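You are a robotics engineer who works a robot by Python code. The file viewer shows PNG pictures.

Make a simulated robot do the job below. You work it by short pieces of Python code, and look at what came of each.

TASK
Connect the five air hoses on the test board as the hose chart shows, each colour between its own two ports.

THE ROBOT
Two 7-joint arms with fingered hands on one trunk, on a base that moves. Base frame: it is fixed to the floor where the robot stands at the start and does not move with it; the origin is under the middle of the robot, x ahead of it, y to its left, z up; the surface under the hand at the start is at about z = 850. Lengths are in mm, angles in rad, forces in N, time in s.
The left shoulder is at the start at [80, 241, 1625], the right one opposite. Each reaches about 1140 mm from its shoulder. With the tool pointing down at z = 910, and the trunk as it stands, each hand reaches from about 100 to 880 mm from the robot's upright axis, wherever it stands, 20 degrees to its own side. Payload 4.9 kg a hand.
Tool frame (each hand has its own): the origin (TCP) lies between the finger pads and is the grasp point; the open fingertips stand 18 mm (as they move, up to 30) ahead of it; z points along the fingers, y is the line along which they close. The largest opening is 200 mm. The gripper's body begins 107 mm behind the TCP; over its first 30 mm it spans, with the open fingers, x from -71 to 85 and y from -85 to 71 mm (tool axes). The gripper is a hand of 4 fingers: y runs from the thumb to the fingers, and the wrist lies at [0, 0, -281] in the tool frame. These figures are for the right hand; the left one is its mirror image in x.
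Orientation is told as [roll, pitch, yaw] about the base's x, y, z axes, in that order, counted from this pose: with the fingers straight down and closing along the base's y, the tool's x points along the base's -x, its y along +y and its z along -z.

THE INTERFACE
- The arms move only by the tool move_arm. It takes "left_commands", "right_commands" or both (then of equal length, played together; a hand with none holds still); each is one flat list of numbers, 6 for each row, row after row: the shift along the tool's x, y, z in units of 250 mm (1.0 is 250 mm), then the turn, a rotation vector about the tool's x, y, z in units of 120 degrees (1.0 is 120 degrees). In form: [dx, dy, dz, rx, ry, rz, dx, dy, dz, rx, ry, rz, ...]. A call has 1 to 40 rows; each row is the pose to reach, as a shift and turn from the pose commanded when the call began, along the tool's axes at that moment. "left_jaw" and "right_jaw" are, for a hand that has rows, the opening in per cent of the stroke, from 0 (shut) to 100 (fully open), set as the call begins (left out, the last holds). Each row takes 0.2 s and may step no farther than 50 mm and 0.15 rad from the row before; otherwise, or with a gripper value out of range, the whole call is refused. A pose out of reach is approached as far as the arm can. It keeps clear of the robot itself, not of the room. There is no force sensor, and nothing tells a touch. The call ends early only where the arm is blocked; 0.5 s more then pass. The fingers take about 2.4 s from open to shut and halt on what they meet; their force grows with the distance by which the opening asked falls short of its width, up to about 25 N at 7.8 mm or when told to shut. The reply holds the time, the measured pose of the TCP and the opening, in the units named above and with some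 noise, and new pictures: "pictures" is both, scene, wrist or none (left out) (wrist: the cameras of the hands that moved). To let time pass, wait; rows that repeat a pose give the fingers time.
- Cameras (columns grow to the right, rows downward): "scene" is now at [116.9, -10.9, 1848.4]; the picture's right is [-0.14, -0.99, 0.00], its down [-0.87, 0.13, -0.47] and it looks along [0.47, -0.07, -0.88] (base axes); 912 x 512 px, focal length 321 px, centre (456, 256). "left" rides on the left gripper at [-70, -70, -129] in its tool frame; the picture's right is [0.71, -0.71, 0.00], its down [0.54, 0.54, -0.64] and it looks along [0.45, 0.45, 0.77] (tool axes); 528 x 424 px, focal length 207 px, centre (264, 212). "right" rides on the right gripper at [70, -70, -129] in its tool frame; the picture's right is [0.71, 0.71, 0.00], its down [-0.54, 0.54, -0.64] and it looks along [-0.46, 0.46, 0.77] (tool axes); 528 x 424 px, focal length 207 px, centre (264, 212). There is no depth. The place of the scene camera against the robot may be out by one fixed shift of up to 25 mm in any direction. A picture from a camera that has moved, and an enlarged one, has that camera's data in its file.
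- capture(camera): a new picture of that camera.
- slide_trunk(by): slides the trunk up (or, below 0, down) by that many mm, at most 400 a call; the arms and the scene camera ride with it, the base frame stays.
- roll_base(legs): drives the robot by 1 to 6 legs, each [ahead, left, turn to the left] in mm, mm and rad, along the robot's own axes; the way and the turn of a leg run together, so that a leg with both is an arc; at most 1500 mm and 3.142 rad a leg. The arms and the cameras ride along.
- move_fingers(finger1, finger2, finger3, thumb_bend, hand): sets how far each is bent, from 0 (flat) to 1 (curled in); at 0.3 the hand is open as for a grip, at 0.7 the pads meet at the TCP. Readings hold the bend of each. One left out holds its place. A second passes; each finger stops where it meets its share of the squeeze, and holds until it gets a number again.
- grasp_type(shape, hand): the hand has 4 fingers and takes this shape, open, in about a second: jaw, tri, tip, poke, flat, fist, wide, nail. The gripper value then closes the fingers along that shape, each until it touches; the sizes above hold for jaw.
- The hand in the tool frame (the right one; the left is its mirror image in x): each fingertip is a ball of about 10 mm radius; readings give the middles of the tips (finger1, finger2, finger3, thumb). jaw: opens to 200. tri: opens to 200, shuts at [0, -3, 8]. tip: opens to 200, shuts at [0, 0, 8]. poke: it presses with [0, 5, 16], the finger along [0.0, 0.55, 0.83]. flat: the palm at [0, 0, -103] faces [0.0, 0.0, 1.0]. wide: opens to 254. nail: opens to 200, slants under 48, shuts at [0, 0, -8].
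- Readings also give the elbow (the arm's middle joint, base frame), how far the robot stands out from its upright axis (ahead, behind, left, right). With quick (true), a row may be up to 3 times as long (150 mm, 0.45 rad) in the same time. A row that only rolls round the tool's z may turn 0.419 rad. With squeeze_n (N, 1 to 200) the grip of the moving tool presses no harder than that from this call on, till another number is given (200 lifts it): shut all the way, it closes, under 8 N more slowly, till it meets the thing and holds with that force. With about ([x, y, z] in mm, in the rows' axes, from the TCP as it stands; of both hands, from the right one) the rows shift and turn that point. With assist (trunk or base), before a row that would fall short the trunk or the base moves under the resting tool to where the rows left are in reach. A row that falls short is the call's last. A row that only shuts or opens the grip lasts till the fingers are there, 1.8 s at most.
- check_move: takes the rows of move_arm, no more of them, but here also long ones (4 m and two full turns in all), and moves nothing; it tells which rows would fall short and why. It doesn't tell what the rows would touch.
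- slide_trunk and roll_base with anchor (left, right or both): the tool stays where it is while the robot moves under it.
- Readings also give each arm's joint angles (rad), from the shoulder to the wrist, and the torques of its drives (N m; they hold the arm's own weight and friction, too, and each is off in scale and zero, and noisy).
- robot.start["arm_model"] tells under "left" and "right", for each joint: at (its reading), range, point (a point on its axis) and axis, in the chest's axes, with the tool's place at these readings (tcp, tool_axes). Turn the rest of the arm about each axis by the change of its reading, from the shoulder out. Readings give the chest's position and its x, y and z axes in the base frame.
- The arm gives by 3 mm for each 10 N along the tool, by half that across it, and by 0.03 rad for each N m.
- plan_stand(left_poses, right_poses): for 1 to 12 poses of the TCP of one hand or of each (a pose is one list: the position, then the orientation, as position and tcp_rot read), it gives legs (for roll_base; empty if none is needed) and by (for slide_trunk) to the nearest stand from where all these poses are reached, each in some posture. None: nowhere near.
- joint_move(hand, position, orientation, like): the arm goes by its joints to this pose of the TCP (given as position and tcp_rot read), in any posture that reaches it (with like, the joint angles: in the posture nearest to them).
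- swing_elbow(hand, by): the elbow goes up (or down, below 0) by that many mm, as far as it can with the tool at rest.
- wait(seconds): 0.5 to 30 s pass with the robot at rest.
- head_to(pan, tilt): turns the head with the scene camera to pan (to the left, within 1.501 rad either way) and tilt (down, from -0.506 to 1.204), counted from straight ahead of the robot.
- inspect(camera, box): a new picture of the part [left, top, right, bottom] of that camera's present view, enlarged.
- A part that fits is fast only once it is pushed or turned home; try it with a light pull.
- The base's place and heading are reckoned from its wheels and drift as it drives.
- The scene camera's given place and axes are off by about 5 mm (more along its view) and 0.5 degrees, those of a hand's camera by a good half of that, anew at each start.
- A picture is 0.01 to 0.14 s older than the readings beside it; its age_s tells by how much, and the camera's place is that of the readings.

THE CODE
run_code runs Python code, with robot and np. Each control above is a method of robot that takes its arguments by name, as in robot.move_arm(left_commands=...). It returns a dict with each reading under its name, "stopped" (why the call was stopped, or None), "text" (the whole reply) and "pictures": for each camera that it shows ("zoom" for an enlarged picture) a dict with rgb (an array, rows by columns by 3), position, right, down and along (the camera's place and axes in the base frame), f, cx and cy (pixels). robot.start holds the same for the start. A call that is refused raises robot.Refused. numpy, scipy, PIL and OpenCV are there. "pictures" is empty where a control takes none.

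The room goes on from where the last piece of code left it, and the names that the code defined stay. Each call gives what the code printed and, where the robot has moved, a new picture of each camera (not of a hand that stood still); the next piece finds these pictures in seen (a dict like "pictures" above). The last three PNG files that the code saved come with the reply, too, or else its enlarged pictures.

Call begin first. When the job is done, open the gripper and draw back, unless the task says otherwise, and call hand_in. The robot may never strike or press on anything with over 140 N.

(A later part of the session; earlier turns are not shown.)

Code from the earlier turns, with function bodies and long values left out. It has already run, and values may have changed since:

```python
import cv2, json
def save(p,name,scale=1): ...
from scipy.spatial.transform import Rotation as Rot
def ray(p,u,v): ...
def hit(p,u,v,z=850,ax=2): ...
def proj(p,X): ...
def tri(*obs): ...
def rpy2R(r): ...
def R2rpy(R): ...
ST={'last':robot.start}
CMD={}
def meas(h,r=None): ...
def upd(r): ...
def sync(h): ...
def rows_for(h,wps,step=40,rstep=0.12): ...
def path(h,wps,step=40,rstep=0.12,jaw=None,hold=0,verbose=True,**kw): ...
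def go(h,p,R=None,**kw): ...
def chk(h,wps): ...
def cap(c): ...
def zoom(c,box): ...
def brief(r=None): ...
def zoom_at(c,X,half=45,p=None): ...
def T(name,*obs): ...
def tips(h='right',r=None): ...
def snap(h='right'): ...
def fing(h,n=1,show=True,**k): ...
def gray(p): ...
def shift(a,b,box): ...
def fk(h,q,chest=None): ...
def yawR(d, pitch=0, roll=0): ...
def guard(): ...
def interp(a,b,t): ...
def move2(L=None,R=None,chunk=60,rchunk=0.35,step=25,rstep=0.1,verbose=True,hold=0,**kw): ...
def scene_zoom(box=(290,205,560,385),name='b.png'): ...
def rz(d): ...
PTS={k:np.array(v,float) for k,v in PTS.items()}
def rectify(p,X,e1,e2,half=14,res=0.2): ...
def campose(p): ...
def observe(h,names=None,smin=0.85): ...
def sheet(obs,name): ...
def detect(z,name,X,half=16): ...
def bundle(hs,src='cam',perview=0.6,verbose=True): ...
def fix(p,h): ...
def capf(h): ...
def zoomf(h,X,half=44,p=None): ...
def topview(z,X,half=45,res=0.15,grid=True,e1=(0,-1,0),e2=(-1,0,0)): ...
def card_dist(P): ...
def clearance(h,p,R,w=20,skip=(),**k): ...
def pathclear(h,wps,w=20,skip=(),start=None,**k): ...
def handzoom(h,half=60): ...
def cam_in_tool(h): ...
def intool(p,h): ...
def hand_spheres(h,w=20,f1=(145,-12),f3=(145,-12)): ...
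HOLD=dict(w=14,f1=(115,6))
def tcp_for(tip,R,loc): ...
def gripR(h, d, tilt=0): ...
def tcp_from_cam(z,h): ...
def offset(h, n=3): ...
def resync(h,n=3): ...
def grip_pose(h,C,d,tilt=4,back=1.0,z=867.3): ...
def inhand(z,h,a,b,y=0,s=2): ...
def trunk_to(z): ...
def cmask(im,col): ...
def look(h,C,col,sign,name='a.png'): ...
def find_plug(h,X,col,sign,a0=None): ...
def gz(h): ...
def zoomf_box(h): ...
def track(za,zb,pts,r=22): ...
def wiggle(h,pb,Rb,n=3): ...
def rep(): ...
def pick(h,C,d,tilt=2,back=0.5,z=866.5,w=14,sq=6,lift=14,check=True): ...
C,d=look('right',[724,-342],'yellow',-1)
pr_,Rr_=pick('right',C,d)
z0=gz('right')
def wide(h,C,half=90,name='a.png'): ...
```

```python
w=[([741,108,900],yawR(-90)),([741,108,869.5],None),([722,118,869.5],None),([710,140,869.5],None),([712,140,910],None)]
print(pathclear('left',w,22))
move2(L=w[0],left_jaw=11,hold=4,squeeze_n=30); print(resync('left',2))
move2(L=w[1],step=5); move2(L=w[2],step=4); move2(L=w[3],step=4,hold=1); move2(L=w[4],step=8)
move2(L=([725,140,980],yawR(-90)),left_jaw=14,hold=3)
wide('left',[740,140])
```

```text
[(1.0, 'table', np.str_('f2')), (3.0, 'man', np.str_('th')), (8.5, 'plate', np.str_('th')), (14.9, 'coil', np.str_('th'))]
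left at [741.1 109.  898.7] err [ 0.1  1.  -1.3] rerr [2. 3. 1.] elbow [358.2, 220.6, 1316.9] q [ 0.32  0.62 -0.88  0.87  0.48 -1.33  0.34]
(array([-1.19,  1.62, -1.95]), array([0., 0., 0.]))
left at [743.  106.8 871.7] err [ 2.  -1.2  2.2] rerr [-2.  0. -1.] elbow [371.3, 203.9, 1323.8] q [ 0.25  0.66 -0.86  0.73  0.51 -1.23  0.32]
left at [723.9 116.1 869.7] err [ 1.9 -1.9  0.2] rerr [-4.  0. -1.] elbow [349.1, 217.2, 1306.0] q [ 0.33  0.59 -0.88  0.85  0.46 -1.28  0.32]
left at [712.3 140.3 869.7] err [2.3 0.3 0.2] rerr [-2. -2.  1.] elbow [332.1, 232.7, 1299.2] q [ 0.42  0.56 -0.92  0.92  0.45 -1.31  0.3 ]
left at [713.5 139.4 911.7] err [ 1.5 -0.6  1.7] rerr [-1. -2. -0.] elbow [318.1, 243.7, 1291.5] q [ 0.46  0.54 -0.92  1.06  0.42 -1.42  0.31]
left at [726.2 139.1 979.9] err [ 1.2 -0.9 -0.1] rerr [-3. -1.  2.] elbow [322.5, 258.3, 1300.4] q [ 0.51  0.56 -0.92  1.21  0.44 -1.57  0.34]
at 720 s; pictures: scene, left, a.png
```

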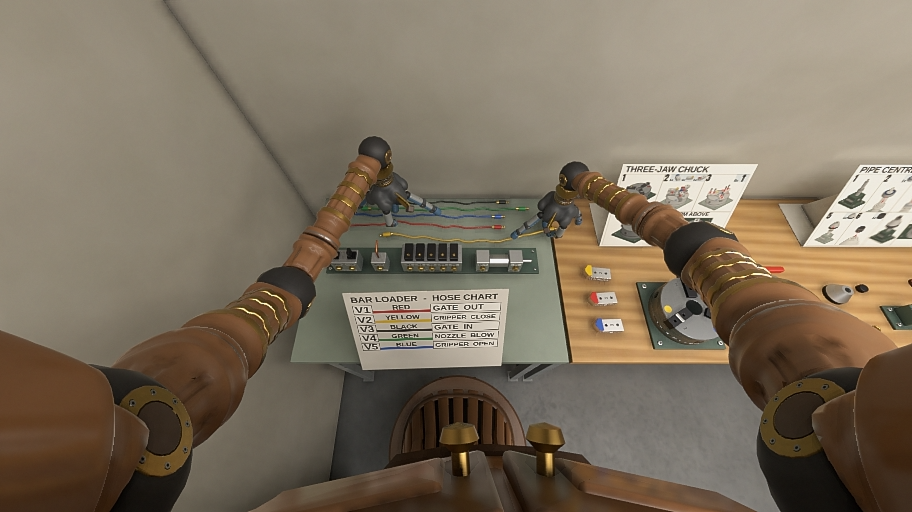

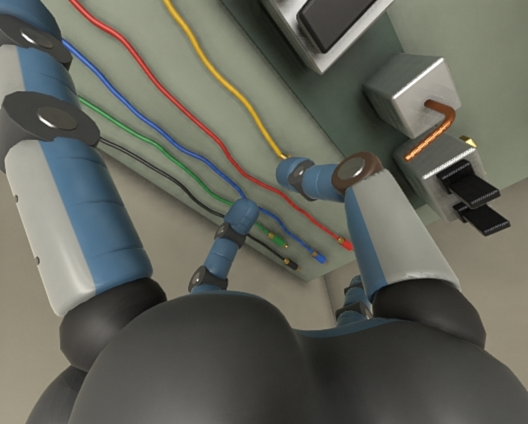

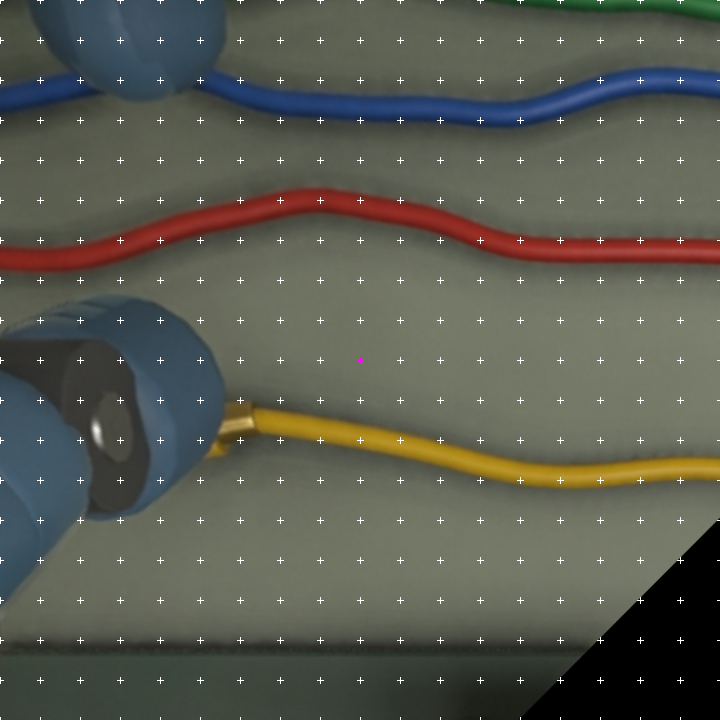

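```python
move2(R=([728,-385,870],None),step=4,hold=1,verbose=False)
go('right',CMD['right'][0],jaw=14,hold=6,squeeze_n=30,verbose=False)
move2(R=([728,-385,905],None),step=8,verbose=False)
def dirv(a): return np.array([np.cos(np.radians(a)),np.sin(np.radians(a)),0])
def locate(h,C,col,a,name,z=990):
    d=dirv(a); key='L' if h=='left' else 'R'; p=np.array([C[0],C[1],z])+8*d
    move2(**{key:(p,gripR(h,d,0))},hold=2,verbose=False); upd(robot.wait(seconds=0.7))
    C,d,im=find_plug(h,C,col,1,a0=a)
    z_=zoomf(h,C,80); t=cv2.resize(topview(z_,C,60,0.225),im.shape[1::-1]); save(dict(rgb=np.hstack([t,im])),name); return C,d
CR,dR=locate('right',[730,-392],'yellow',-75,'a.png')
CL,dL=locate('left',[720,188],'yellow',103,'b.png')
```

```text
right yellow centre [ 728.38 -395.38  857.5 ] dir -76.5 score 0.98
left yellow centre [737.88 204.38 857.5 ] dir 167.0 score -0.11
at 729 s; pictures: scene, right, left, a.png, b.png
```

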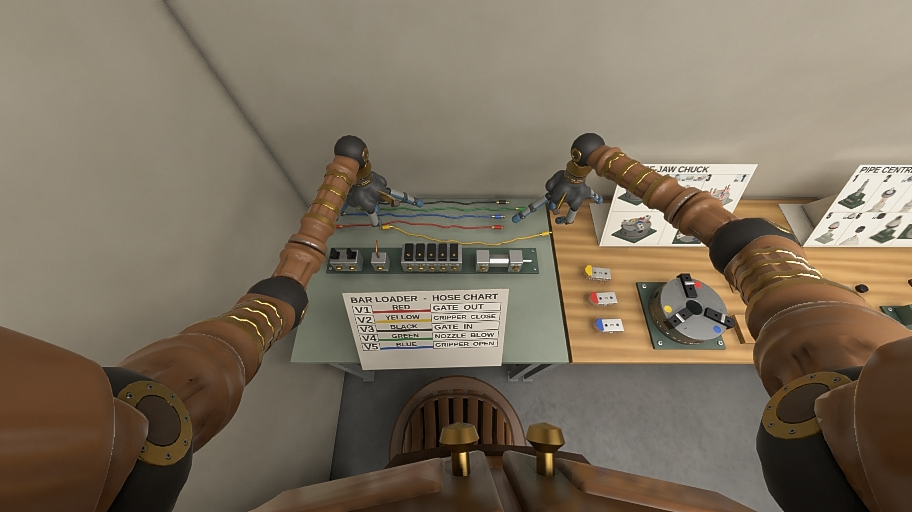

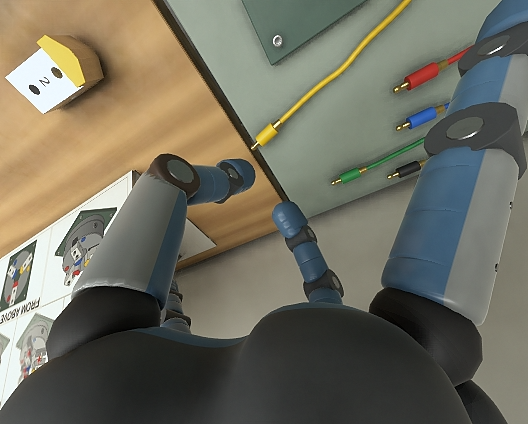

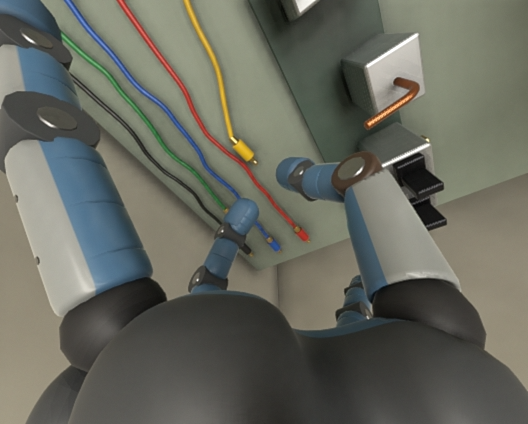

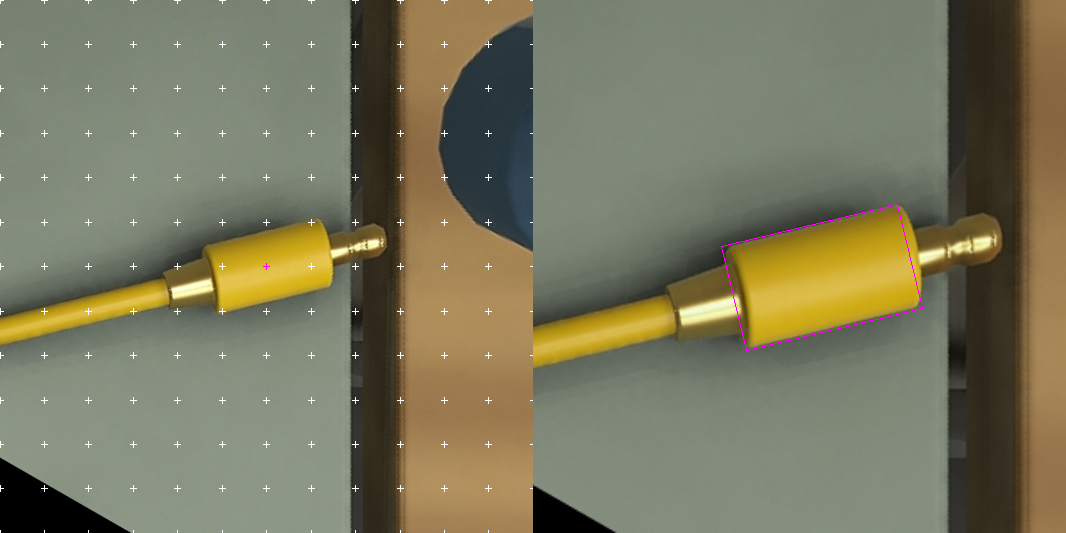

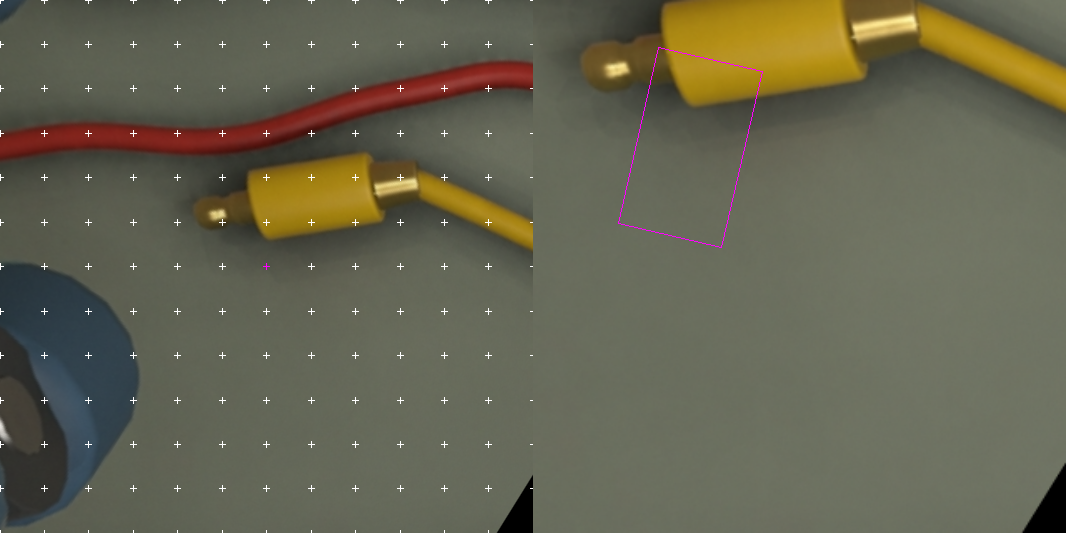

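```python
w=[([742,140,900],yawR(-90)),([742,140,869.5],None),([728,145,869.5],None),([713,150,869.5],None),([715,150,910],None)]
print(pathclear('left',w,22))
move2(L=w[0],left_jaw=11,hold=4,squeeze_n=30,verbose=False); resync('left',2)
move2(L=w[1],step=5,verbose=False); move2(L=w[2],step=3,verbose=False); move2(L=w[3],step=2,hold=3,verbose=False); move2(L=w[4],step=8,verbose=False)
go('left',CMD['left'][0],jaw=14,hold=1,verbose=False)
CL,dL=locate('left',[725,190],'yellow',100,'b.png')
```

```text
[(1.0, 'table', np.str_('f2')), (11.0, 'plate', np.str_('th')), (20.1, 'noz', np.str_('th')), (21.0, 'tube', np.str_('palm'))]
left yellow centre [725.38 200.12 857.5 ] dir 97.5 score 0.95
at 745 s; pictures: scene, left, b.png
```

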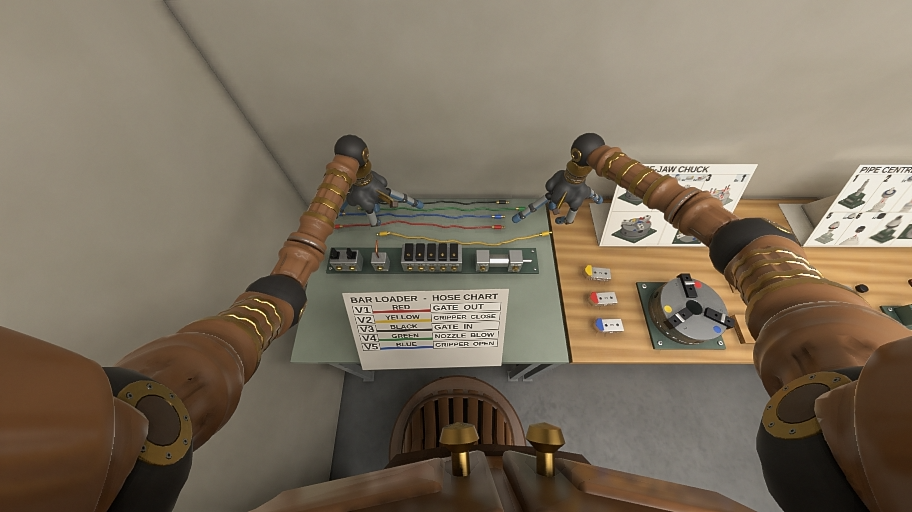

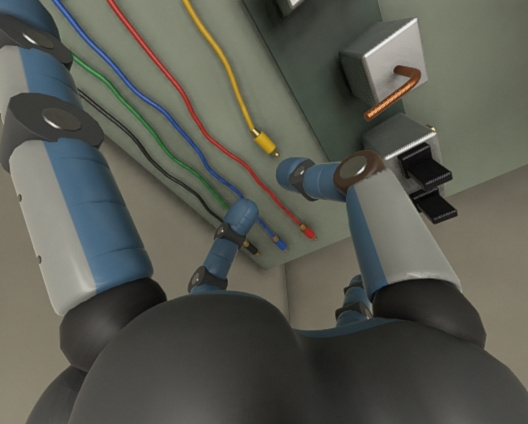

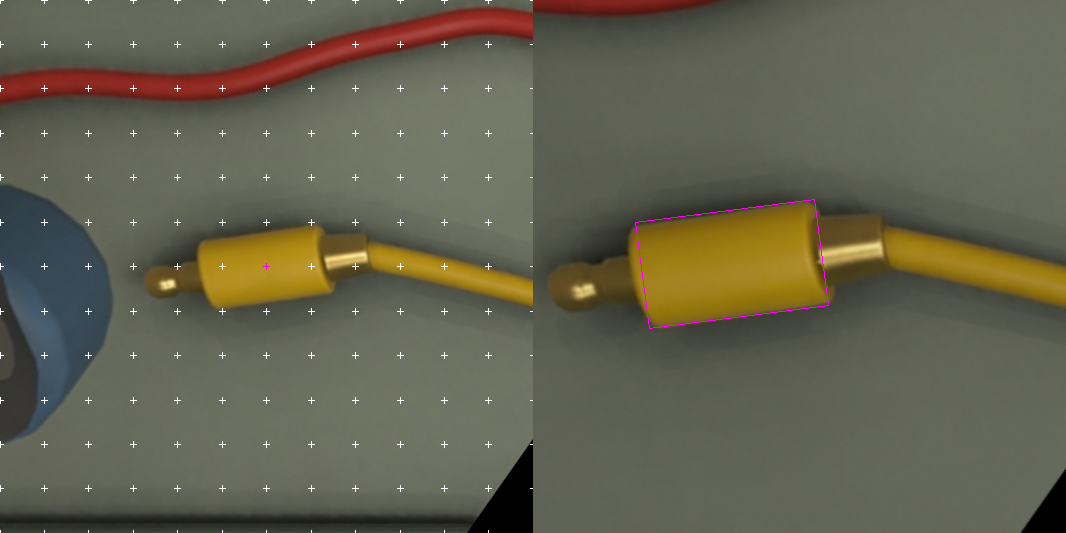

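```python
pl_,Rl_=pick('left',CL,dL,lift=8)
CR,dR=locate('right',CR,'yellow',-76.5,'a.png')
pr_,Rr_=pick('right',CR,dR,lift=8)
move2(L=(pl_+[0,10,40],None),R=(pr_+[0,25,40],None),step=6,hold=2); tips('left'); tips('right')
ZH={h:gz(h) for h in ('left','right')}
save(ZH['left'],'b.png',2); save(ZH['right'],'c.png',2)
```

```text
[(-0.5, 'table', np.str_('f2')), (9.5, 'tube', np.str_('th')), (17.2, 'plate', np.str_('th')), (27.2, 'noz', np.str_('th'))]
left at [727.7 199.7 870. ] err [2.22 0.35 3.5 ] rerr [-4.  1. -0.] elbow [342.8, 245.6, 1312.2] q [ 0.42  0.6  -0.85  0.82  0.43 -1.28  0.33]
tip 13.6 [0.23, 0.69, 0.19, 0.67] [[-119.6, -0.5, 3.4], [-0.2, 14.7, 7.1], [125.8, 0.1, 1.6], [-0.1, -14.1, 6.9]]
tip 13.5 [0.26, 0.69, 0.26, 0.67] [[-115.6, 0.1, 6.7], [-0.2, 14.7, 7.1], [115.8, -0.2, 5.5], [-0.5, -15.3, 7.3]]
right yellow centre [ 728.25 -396.25  857.5 ] dir -76.5 score 0.98
[(-0.5, 'table', np.str_('f2')), (21.5, 'plate', np.str_('f1')), (30.4, 'sign2', np.str_('f3')), (60.6, 'cylI', np.str_('f1'))]
right at [ 727.5 -395.   869.5] err [-0.57  0.49  3.  ] rerr [-1.  3.  0.] elbow [379.2, -474.4, 1370.0] q [ 0.6   0.86 -1.62  0.81  1.   -1.08  0.15]
tip 11.3 [0.18, 0.68, 0.24, 0.68] [[127.9, -0.2, 2.2], [-1.2, 15.1, 7.9], [-118.5, -0.3, 5.3], [-0.8, -13.7, 7.8]]
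tip 11.2 [0.26, 0.68, 0.26, 0.68] [[114.8, -0.8, 5.9], [-1.2, 15.1, 7.9], [-114.9, -0.6, 6.0], [-0.8, -13.7, 7.8]]
left at [727.6 209.2 905.9] err [ 2.12 -0.15 -0.6 ] rerr [-1. -1.  1.] elbow [326.5, 263.9, 1303.8] q [ 0.51  0.58 -0.89  0.97  0.41 -1.39  0.34]
right at [ 729.5 -368.   908.8] err [1.43 2.49 2.3 ] rerr [ 0. -1.  0.] elbow [379.2, -497.7, 1378.9] q [ 0.66  0.89 -1.66  0.98  0.97 -1.16  0.26]
tip 13.8 [0.26, 0.69, 0.26, 0.67] [[-115.6, 0.1, 6.7], [0.0, 13.9, 6.9], [115.8, -0.2, 5.5], [-0.2, -14.7, 6.5]]
tip 11.2 [0.27, 0.68, 0.26, 0.68] [[114.8, -0.8, 5.9], [-1.2, 15.1, 7.9], [-114.9, -0.6, 6.0], [-0.8, -13.7, 7.8]]
at 767 s; pictures: scene, right, left, a.png, b.png, c.png
```

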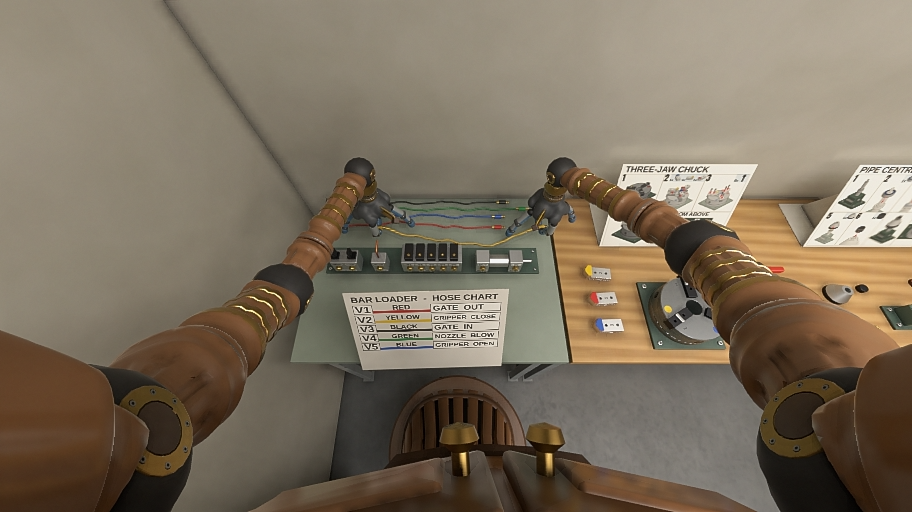

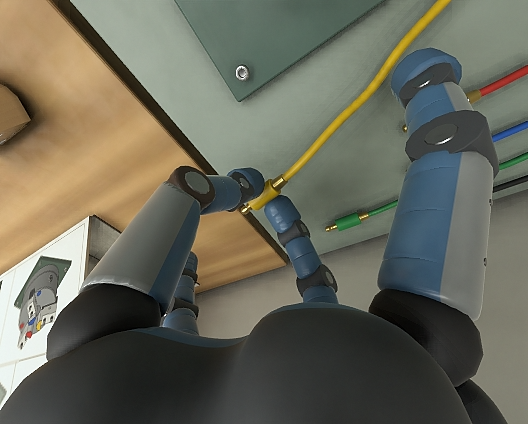

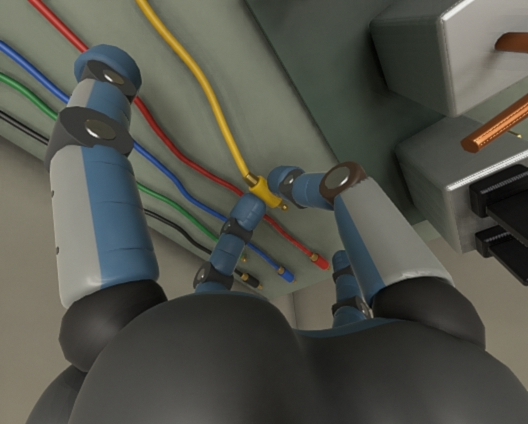

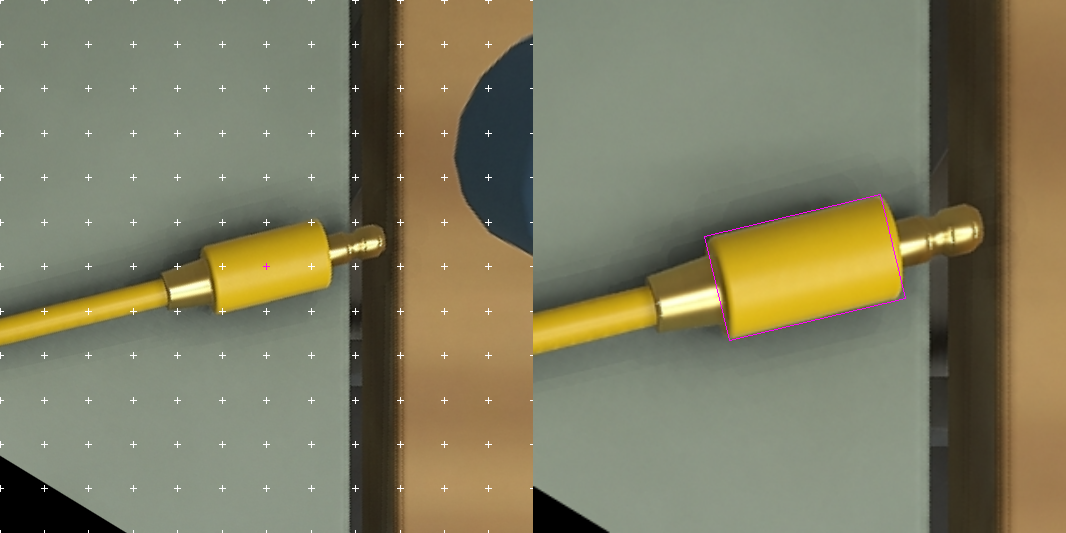

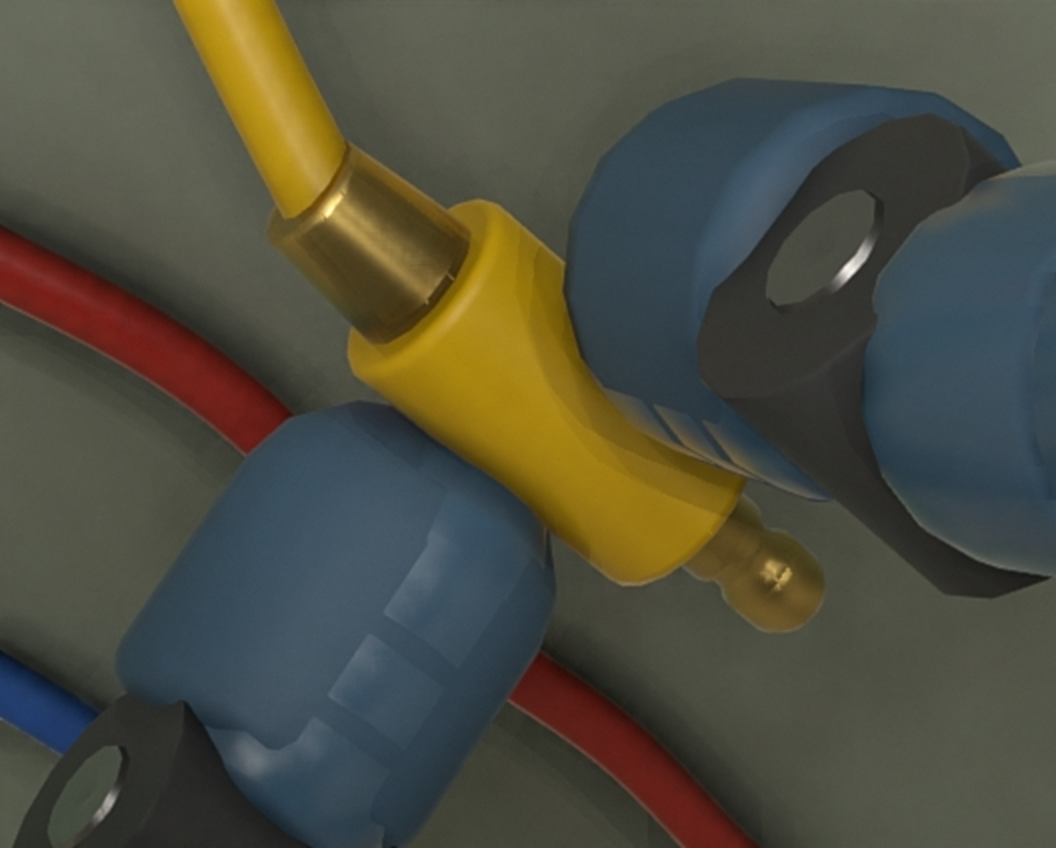

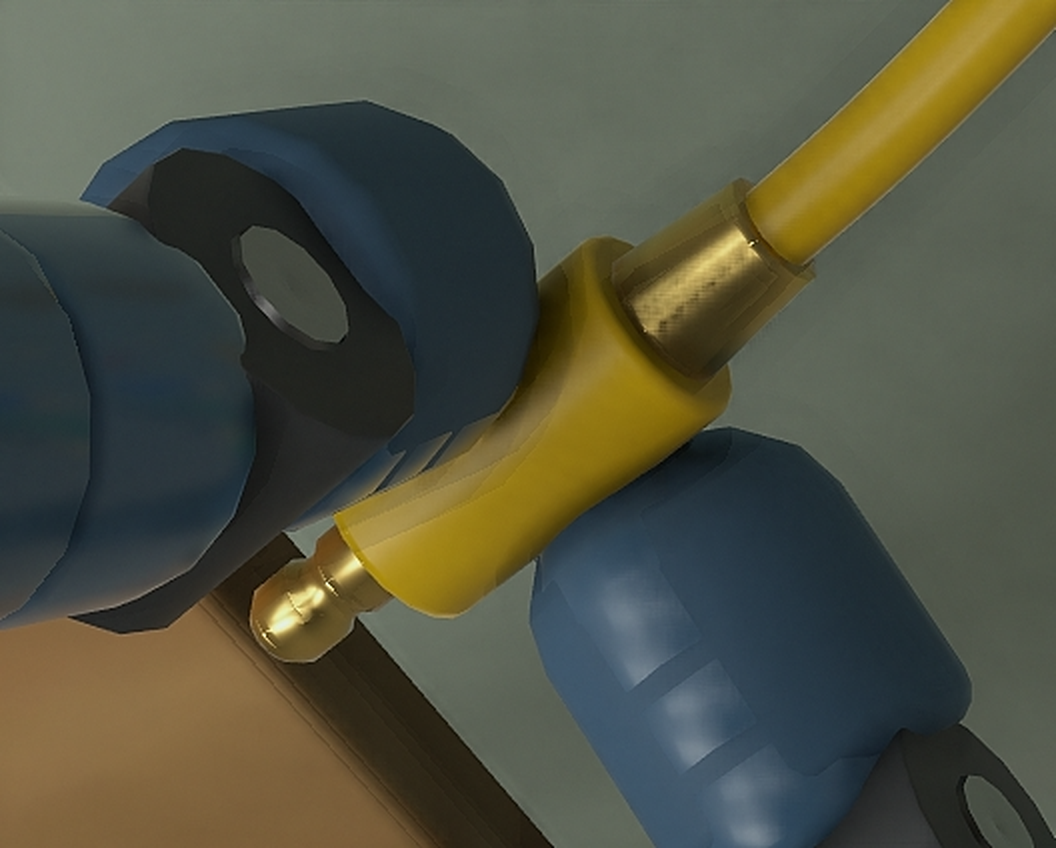

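```python
inhand(ZH['left'],'left',(773,580),(308,194)); inhand(ZH['right'],'right',(301,611),(776,226))
TPS={'left':[(165,110),(380,285),(410,125),(185,335)],'right':[(375,128),(155,302),(145,143),(335,345)]}
def drift(hs=('left','right')):
    out={}
    for h in hs:
        z=gz(h); out[h]=z
        print(' ',h,'drift px',np.round(track(ZH[h],z,TPS[h]).astype(float),1).tolist(),ST['last'][h+'_gripper_width'],ST['last'][h+'_fingertips'][1::2])
    return out
def smooth2(L=None,R=None,T=None,vmax=22,wmax=0.09,**kw):
    # one call, eased in and out
    tg={h:(np.array(t[0],float),CMD[h][1] if t[1] is None else t[1]) for h,t in (('left',L),('right',R)) if t is not None}
    D=max(np.linalg.norm(tg[h][0]-CMD[h][0]) for h in tg); A=max(np.linalg.norm(Rot.from_matrix(CMD[h][1].T@tg[h][1]).as_rotvec()) for h in tg)
    m=int(min(39,max(3,np.ceil(1.57*max(D/vmax,A/wmax))))); a={}
    for h in tg:
        p0,Ra=CMD[h]; rows=[]
        for j in list(range(1,m+1))+[m]:
            pp,RR=interp(CMD[h],tg[h],0.5-0.5*np.cos(np.pi*j/m))
            rows.append(list(Ra.T@(pp-p0)/250)+list(Rot.from_matrix(Ra.T@RR).as_rotvec()/np.radians(120)))
        a[h+'_commands']=[float(x) for r_ in rows for x in r_]
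    r=upd(robot.move_arm(**a,**kw))
    if r['stopped']:
        print('STOPPED',r['stopped'])
        for h in tg: sync(h)
        raise RuntimeError('stopped')
    for h in tg: CMD[h]=tg[h]
    if 'left' in tg: guard()
    return r
smooth2(L=([725,250,1020],yawR(-90)),R=([725,-305,1020],yawR(-90))); drift()
z_before=ST['last']['chest position'][2]
r=upd(robot.slide_trunk(by=95)); upd(robot.wait(seconds=0.5)); sync('left'); sync('right'); brief(); drift()
smooth2(L=([640,265,1115],None),R=([640,-290,1115],None)); brief()
smooth2(L=([555,280,1115],None),R=([555,-275,1115],None)); brief(); zz=drift()
zs=scene_zoom((270,160,610,400),'a.png')
```

```text
left A [22.61  0.   10.57] B [-23.57   0.    10.1 ] len 46.2 nipple-up deg -0.6
right A [-23.86   0.    10.52] B [22.74  0.   10.41] len 46.6 nipple-up deg -0.1
  left drift px [[-1.3, -0.5], [0.2, -0.6], [-0.9, 1.1], [0.1, -0.1]] 13.8 [[0.0, 13.9, 6.9], [-0.2, -14.7, 6.5]]
  right drift px [[0.4, -1.1], [0.1, 1.3], [0.1, -0.1], [-1.1, 0.9]] 11.2 [[-1.2, 15.1, 7.9], [-0.8, -13.7, 7.8]]
left_elbow [308.3, 304.8, 1398.6]; right_elbow [385.8, -525.1, 1501.0]; stands out [799.0, 300.0, 465.0, 536.0]; robot x, y, heading [1.8, -81.2, 0.001]; chest position [7.9, -79.2, 1757.4]; 
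  left drift px [[-1.9, -1.7], [-2.6, 0.2], [-1.8, 3.2], [-1.7, -1.3]] 14.1 [[-0.6, 14.9, 7.4], [0.3, -13.4, 7.4]]
  right drift px [[0.4, -1.9], [-0.1, 1.4], [1.0, 1.0], [-1.2, 0.9]] 11.2 [[-1.2, 15.1, 7.9], [-0.8, -13.7, 7.8]]
left_elbow [219.7, 286.0, 1351.8]; right_elbow [329.0, -559.1, 1471.4]; stands out [710.0, 300.0, 469.0, 573.0]; robot x, y, heading [1.8, -81.2, 0.001]; chest position [7.5, -78.8, 1757.6]; 
left_elbow [146.4, 225.3, 1319.4]; right_elbow [276.5, -585.2, 1454.6]; stands out [625.0, 300.0, 484.0, 595.0]; robot x, y, heading [1.8, -81.2, 0.001]; chest position [6.9, -79.1, 1759.6]; 
  left drift px [[-3.3, -2.2], [0.7, -4.4], [-8.7, 7.3], [29.4, 16.8]] 10.7 [[0.2, 15.3, 8.4], [-0.3, -13.7, 6.6]]
  right drift px [[0.3, -3.6], [-0.2, 2.4], [2.1, 2.0], [-0.2, -0.0]] 11.1 [[-1.2, 15.1, 7.9], [-0.8, -13.7, 7.8]]
at 779 s; pictures: scene, right, left, a.png
```

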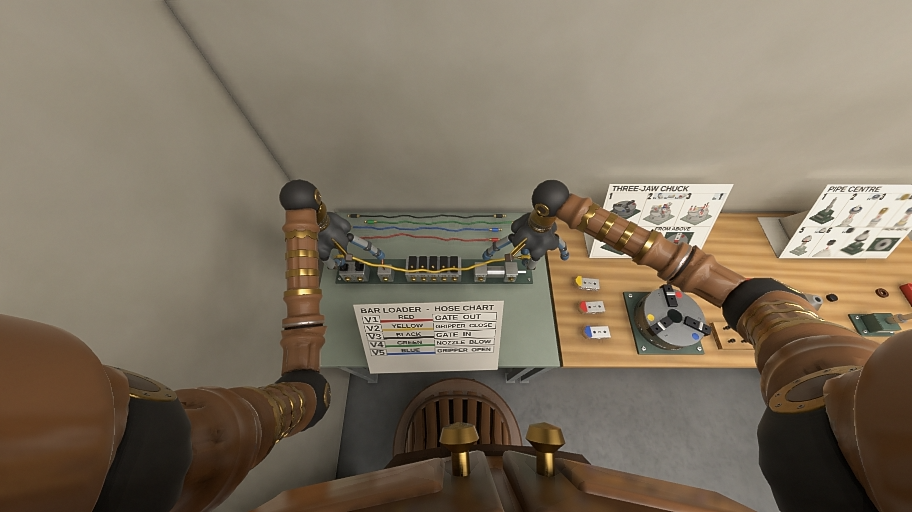

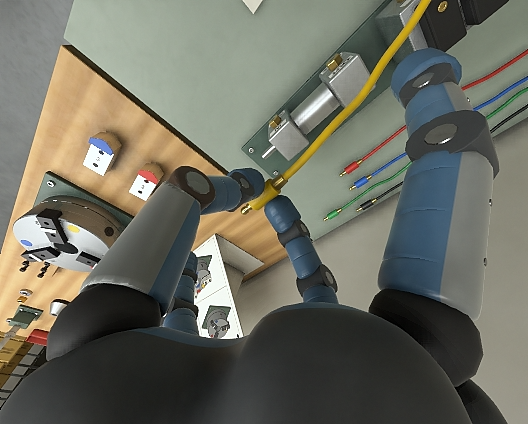

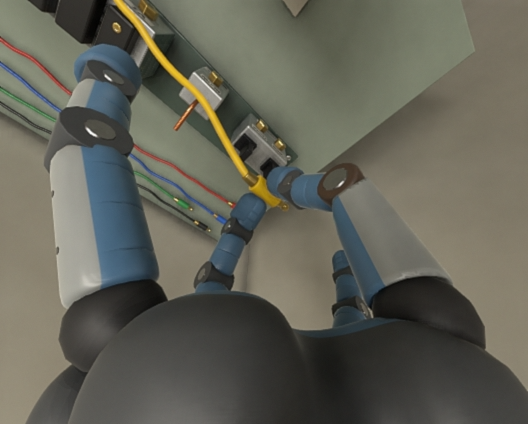

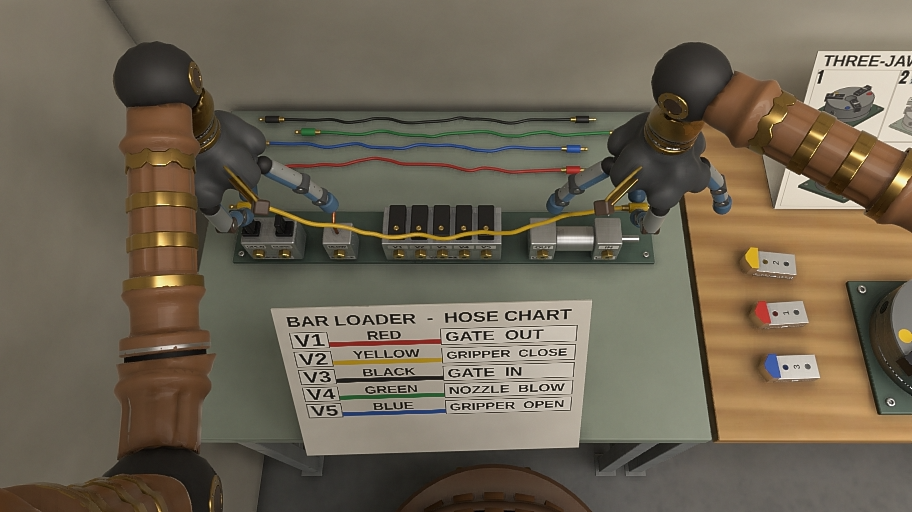

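```python
wl=[([548,281,1060],yawR(-135)),([535,281,1000],yawR(-180))]
wr=[([548,-130,1070],yawR(-45)),([535,30,1010],yawR(0))]
print(pathclear('left',wl,**HOLD)); print(pathclear('right',wr,**HOLD))
smooth2(L=wl[0],R=wr[0]); brief(); drift()
smooth2(L=wl[1],R=wr[1]); brief(); zz=drift()
save(zz['left'],'b.png',2); save(zz['right'],'c.png',2)
zs=scene_zoom((270,160,610,400),'a.png')
```

```text
[(39.9, 'card', np.str_('f1')), (43.7, 'jaws', np.str_('th')), (65.3, 'grip', np.str_('f2')), (73.7, 'tube', np.str_('f2'))]
[(29.1, 'card', np.str_('f1')), (58.5, 'coil', np.str_('f2')), (74.0, 'man', np.str_('f2')), (118.1, 'cylO', np.str_('th'))]
left_elbow [134.1, 218.9, 1317.7]; right_elbow [371.0, -492.4, 1466.3]; stands out [645.0, 300.0, 456.0, 490.0]; robot x, y, heading [1.8, -81.2, 0.001]; chest position [6.2, -77.7, 1759.1]; 
  left drift px [[-11.7, 30.0], [7.8, -30.0], [-16.8, 15.0], [-1.9, 6.3]] 11.7 [[0.3, 14.6, 7.4], [-0.3, -13.7, 6.6]]
  right drift px [[0.9, -6.5], [-2.3, 2.7], [-1.1, -1.0], [0.6, -1.4]] 11.1 [[-1.2, 15.1, 7.9], [-0.8, -13.7, 7.8]]
left_elbow [126.7, 192.4, 1312.1]; right_elbow [427.1, -329.4, 1469.3]; stands out [663.0, 300.0, 450.0, 331.0]; robot x, y, heading [1.8, -81.2, 0.001]; chest position [5.8, -78.4, 1758.1]; 
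  left drift px [[4.4, 30.0], [6.1, -4.5], [-27.3, 21.7], [30.0, 17.0]] 11.1 [[-0.1, 14.9, 7.6], [-0.3, -13.7, 6.6]]
  right drift px [[0.9, -7.5], [7.5, -5.6], [-2.1, -2.0], [20.1, -15.0]] 11.2 [[-0.1, 14.7, 7.6], [-0.8, -13.7, 7.8]]
at 787 s; pictures: scene, right, left, b.png, c.png, a.png
```

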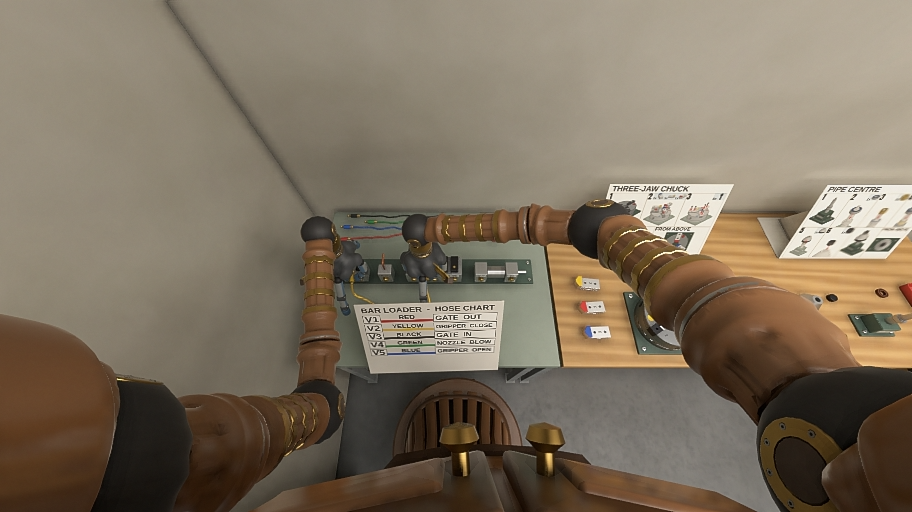

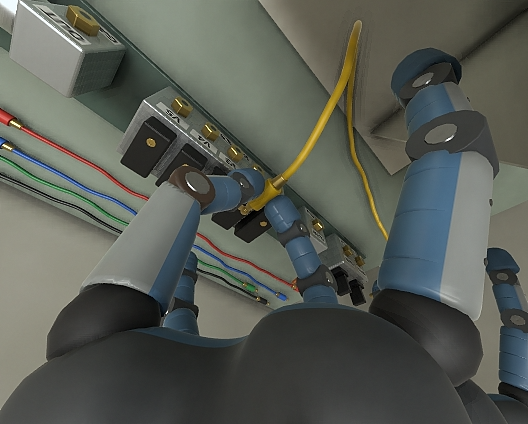

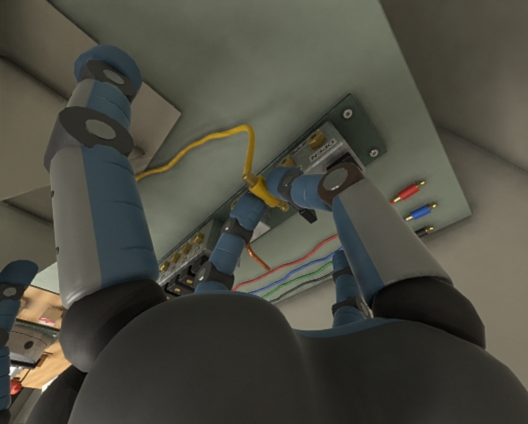

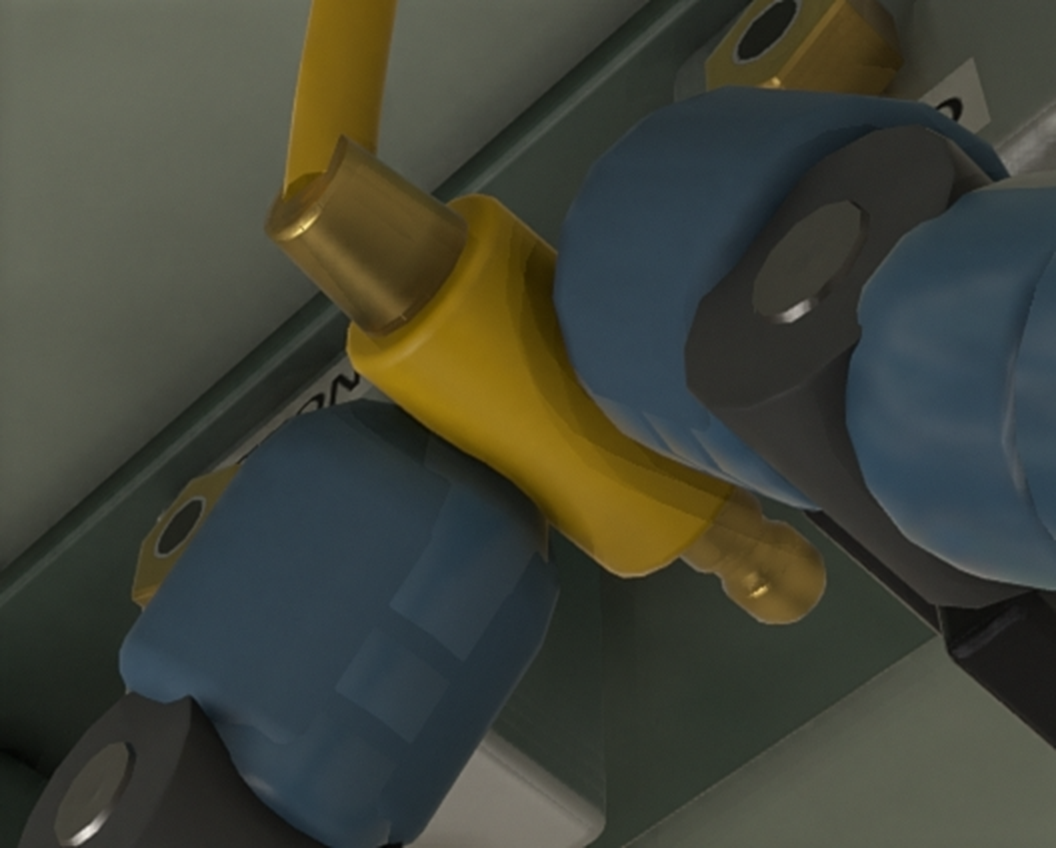

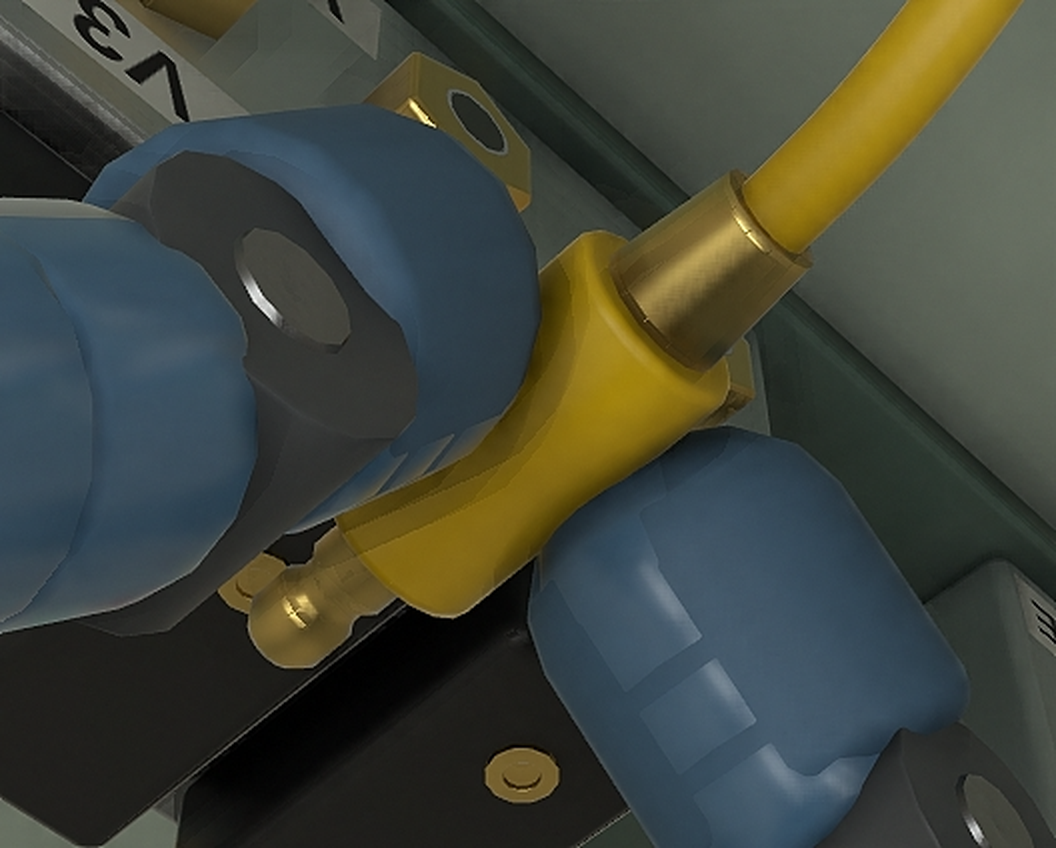

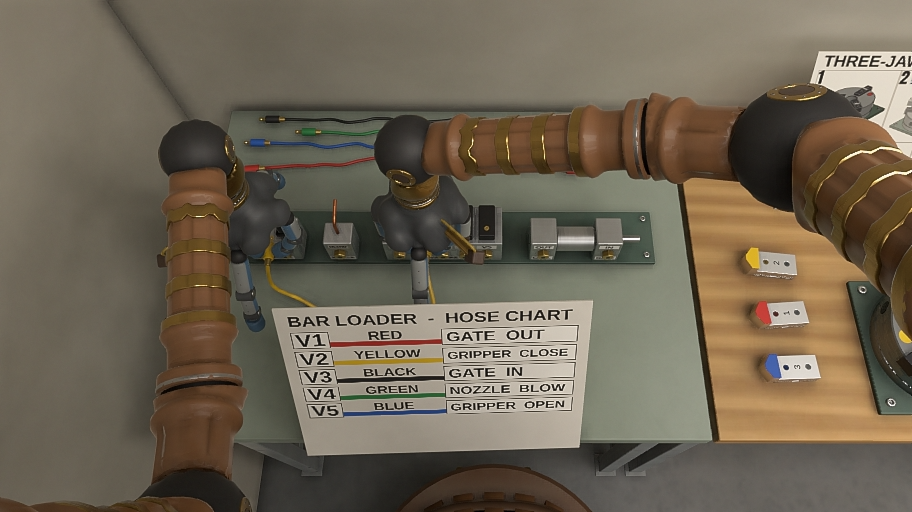

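```python
def flatten(h):
    for i in range(6):
        fing(h,2,show=False,finger3=0.0)
        if abs(ST['last'][h+'_fingertips'][2][0])>139: break
    tips(h)
def ins_pose(h,A,B,port,gap,roll=0,dy=0,dz=0):
    R0_=yawR(-180 if h=='left' else 0); d=R0_@(A-B); d/=np.linalg.norm(d)
    ax=np.cross(d,[1,0,0]); R=Rot.from_rotvec(ax/ (np.linalg.norm(ax)+1e-12)*np.arcsin(np.linalg.norm(ax))).as_matrix()@R0_
    R=Rot.from_euler('x',np.radians(roll)).as_matrix()@R
    return PTS[port]+[-(gap+3.5),dy,dz]-R@A,R
flatten('left')
zi=gz('left'); print(np.round(track(zz['left'],zi,TPS['left']),1))
A,B=inhand(zi,'left',(775,572),(305,188))
p,R=ins_pose('left',A,B,'CLOSE',4); print(p)
print(pathclear('left',[(p+[0,0,30],R),(p,R),(p+[18,0,0],R)],**HOLD))
smooth2(L=(p+[0,0,22],R),vmax=15); print(resync('left'))
smooth2(L=(p,R),vmax=8); upd(robot.wait(seconds=0.5))
zi=gz('left'); zo=zoomf('right',PTS['CLOSE']-[12,0,0],44)
save(zi,'a.png',2); save(zo,'b.png',2); print(proj(zi,PTS['CLOSE'])*2,proj(zo,PTS['CLOSE'])*2)
```

```text
fingers 101.9 [0.26, 0.68, 0.1, 0.68] [[-115.6, 0.1, 6.7], [-0.1, 14.9, 7.6], [139.0, 0.5, -9.3], [-0.3, -13.7, 6.6]]
[[ 0.   0. ]
 [ 0.  -0. ]
 [-0.   0. ]
 [ 0.2  0. ]]
left A [22.98  0.   11.86] B [-23.87   0.    10.5 ] len 46.9 nipple-up deg -1.7
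[531.34 281.26 907.19]
[(2.8, 'jaws', np.str_('f3')), (13.9, 'grip', np.str_('th')), (22.3, 'noz', np.str_('f2')), (35.5, 'plate', np.str_('f2'))]
(array([-1.  , -3.13, -0.56]), array([-0.01, -0.  ,  0.  ]))
[836.08 608.86] [454.48 464.06]
at 804 s; pictures: scene, left, a.png, b.png
```

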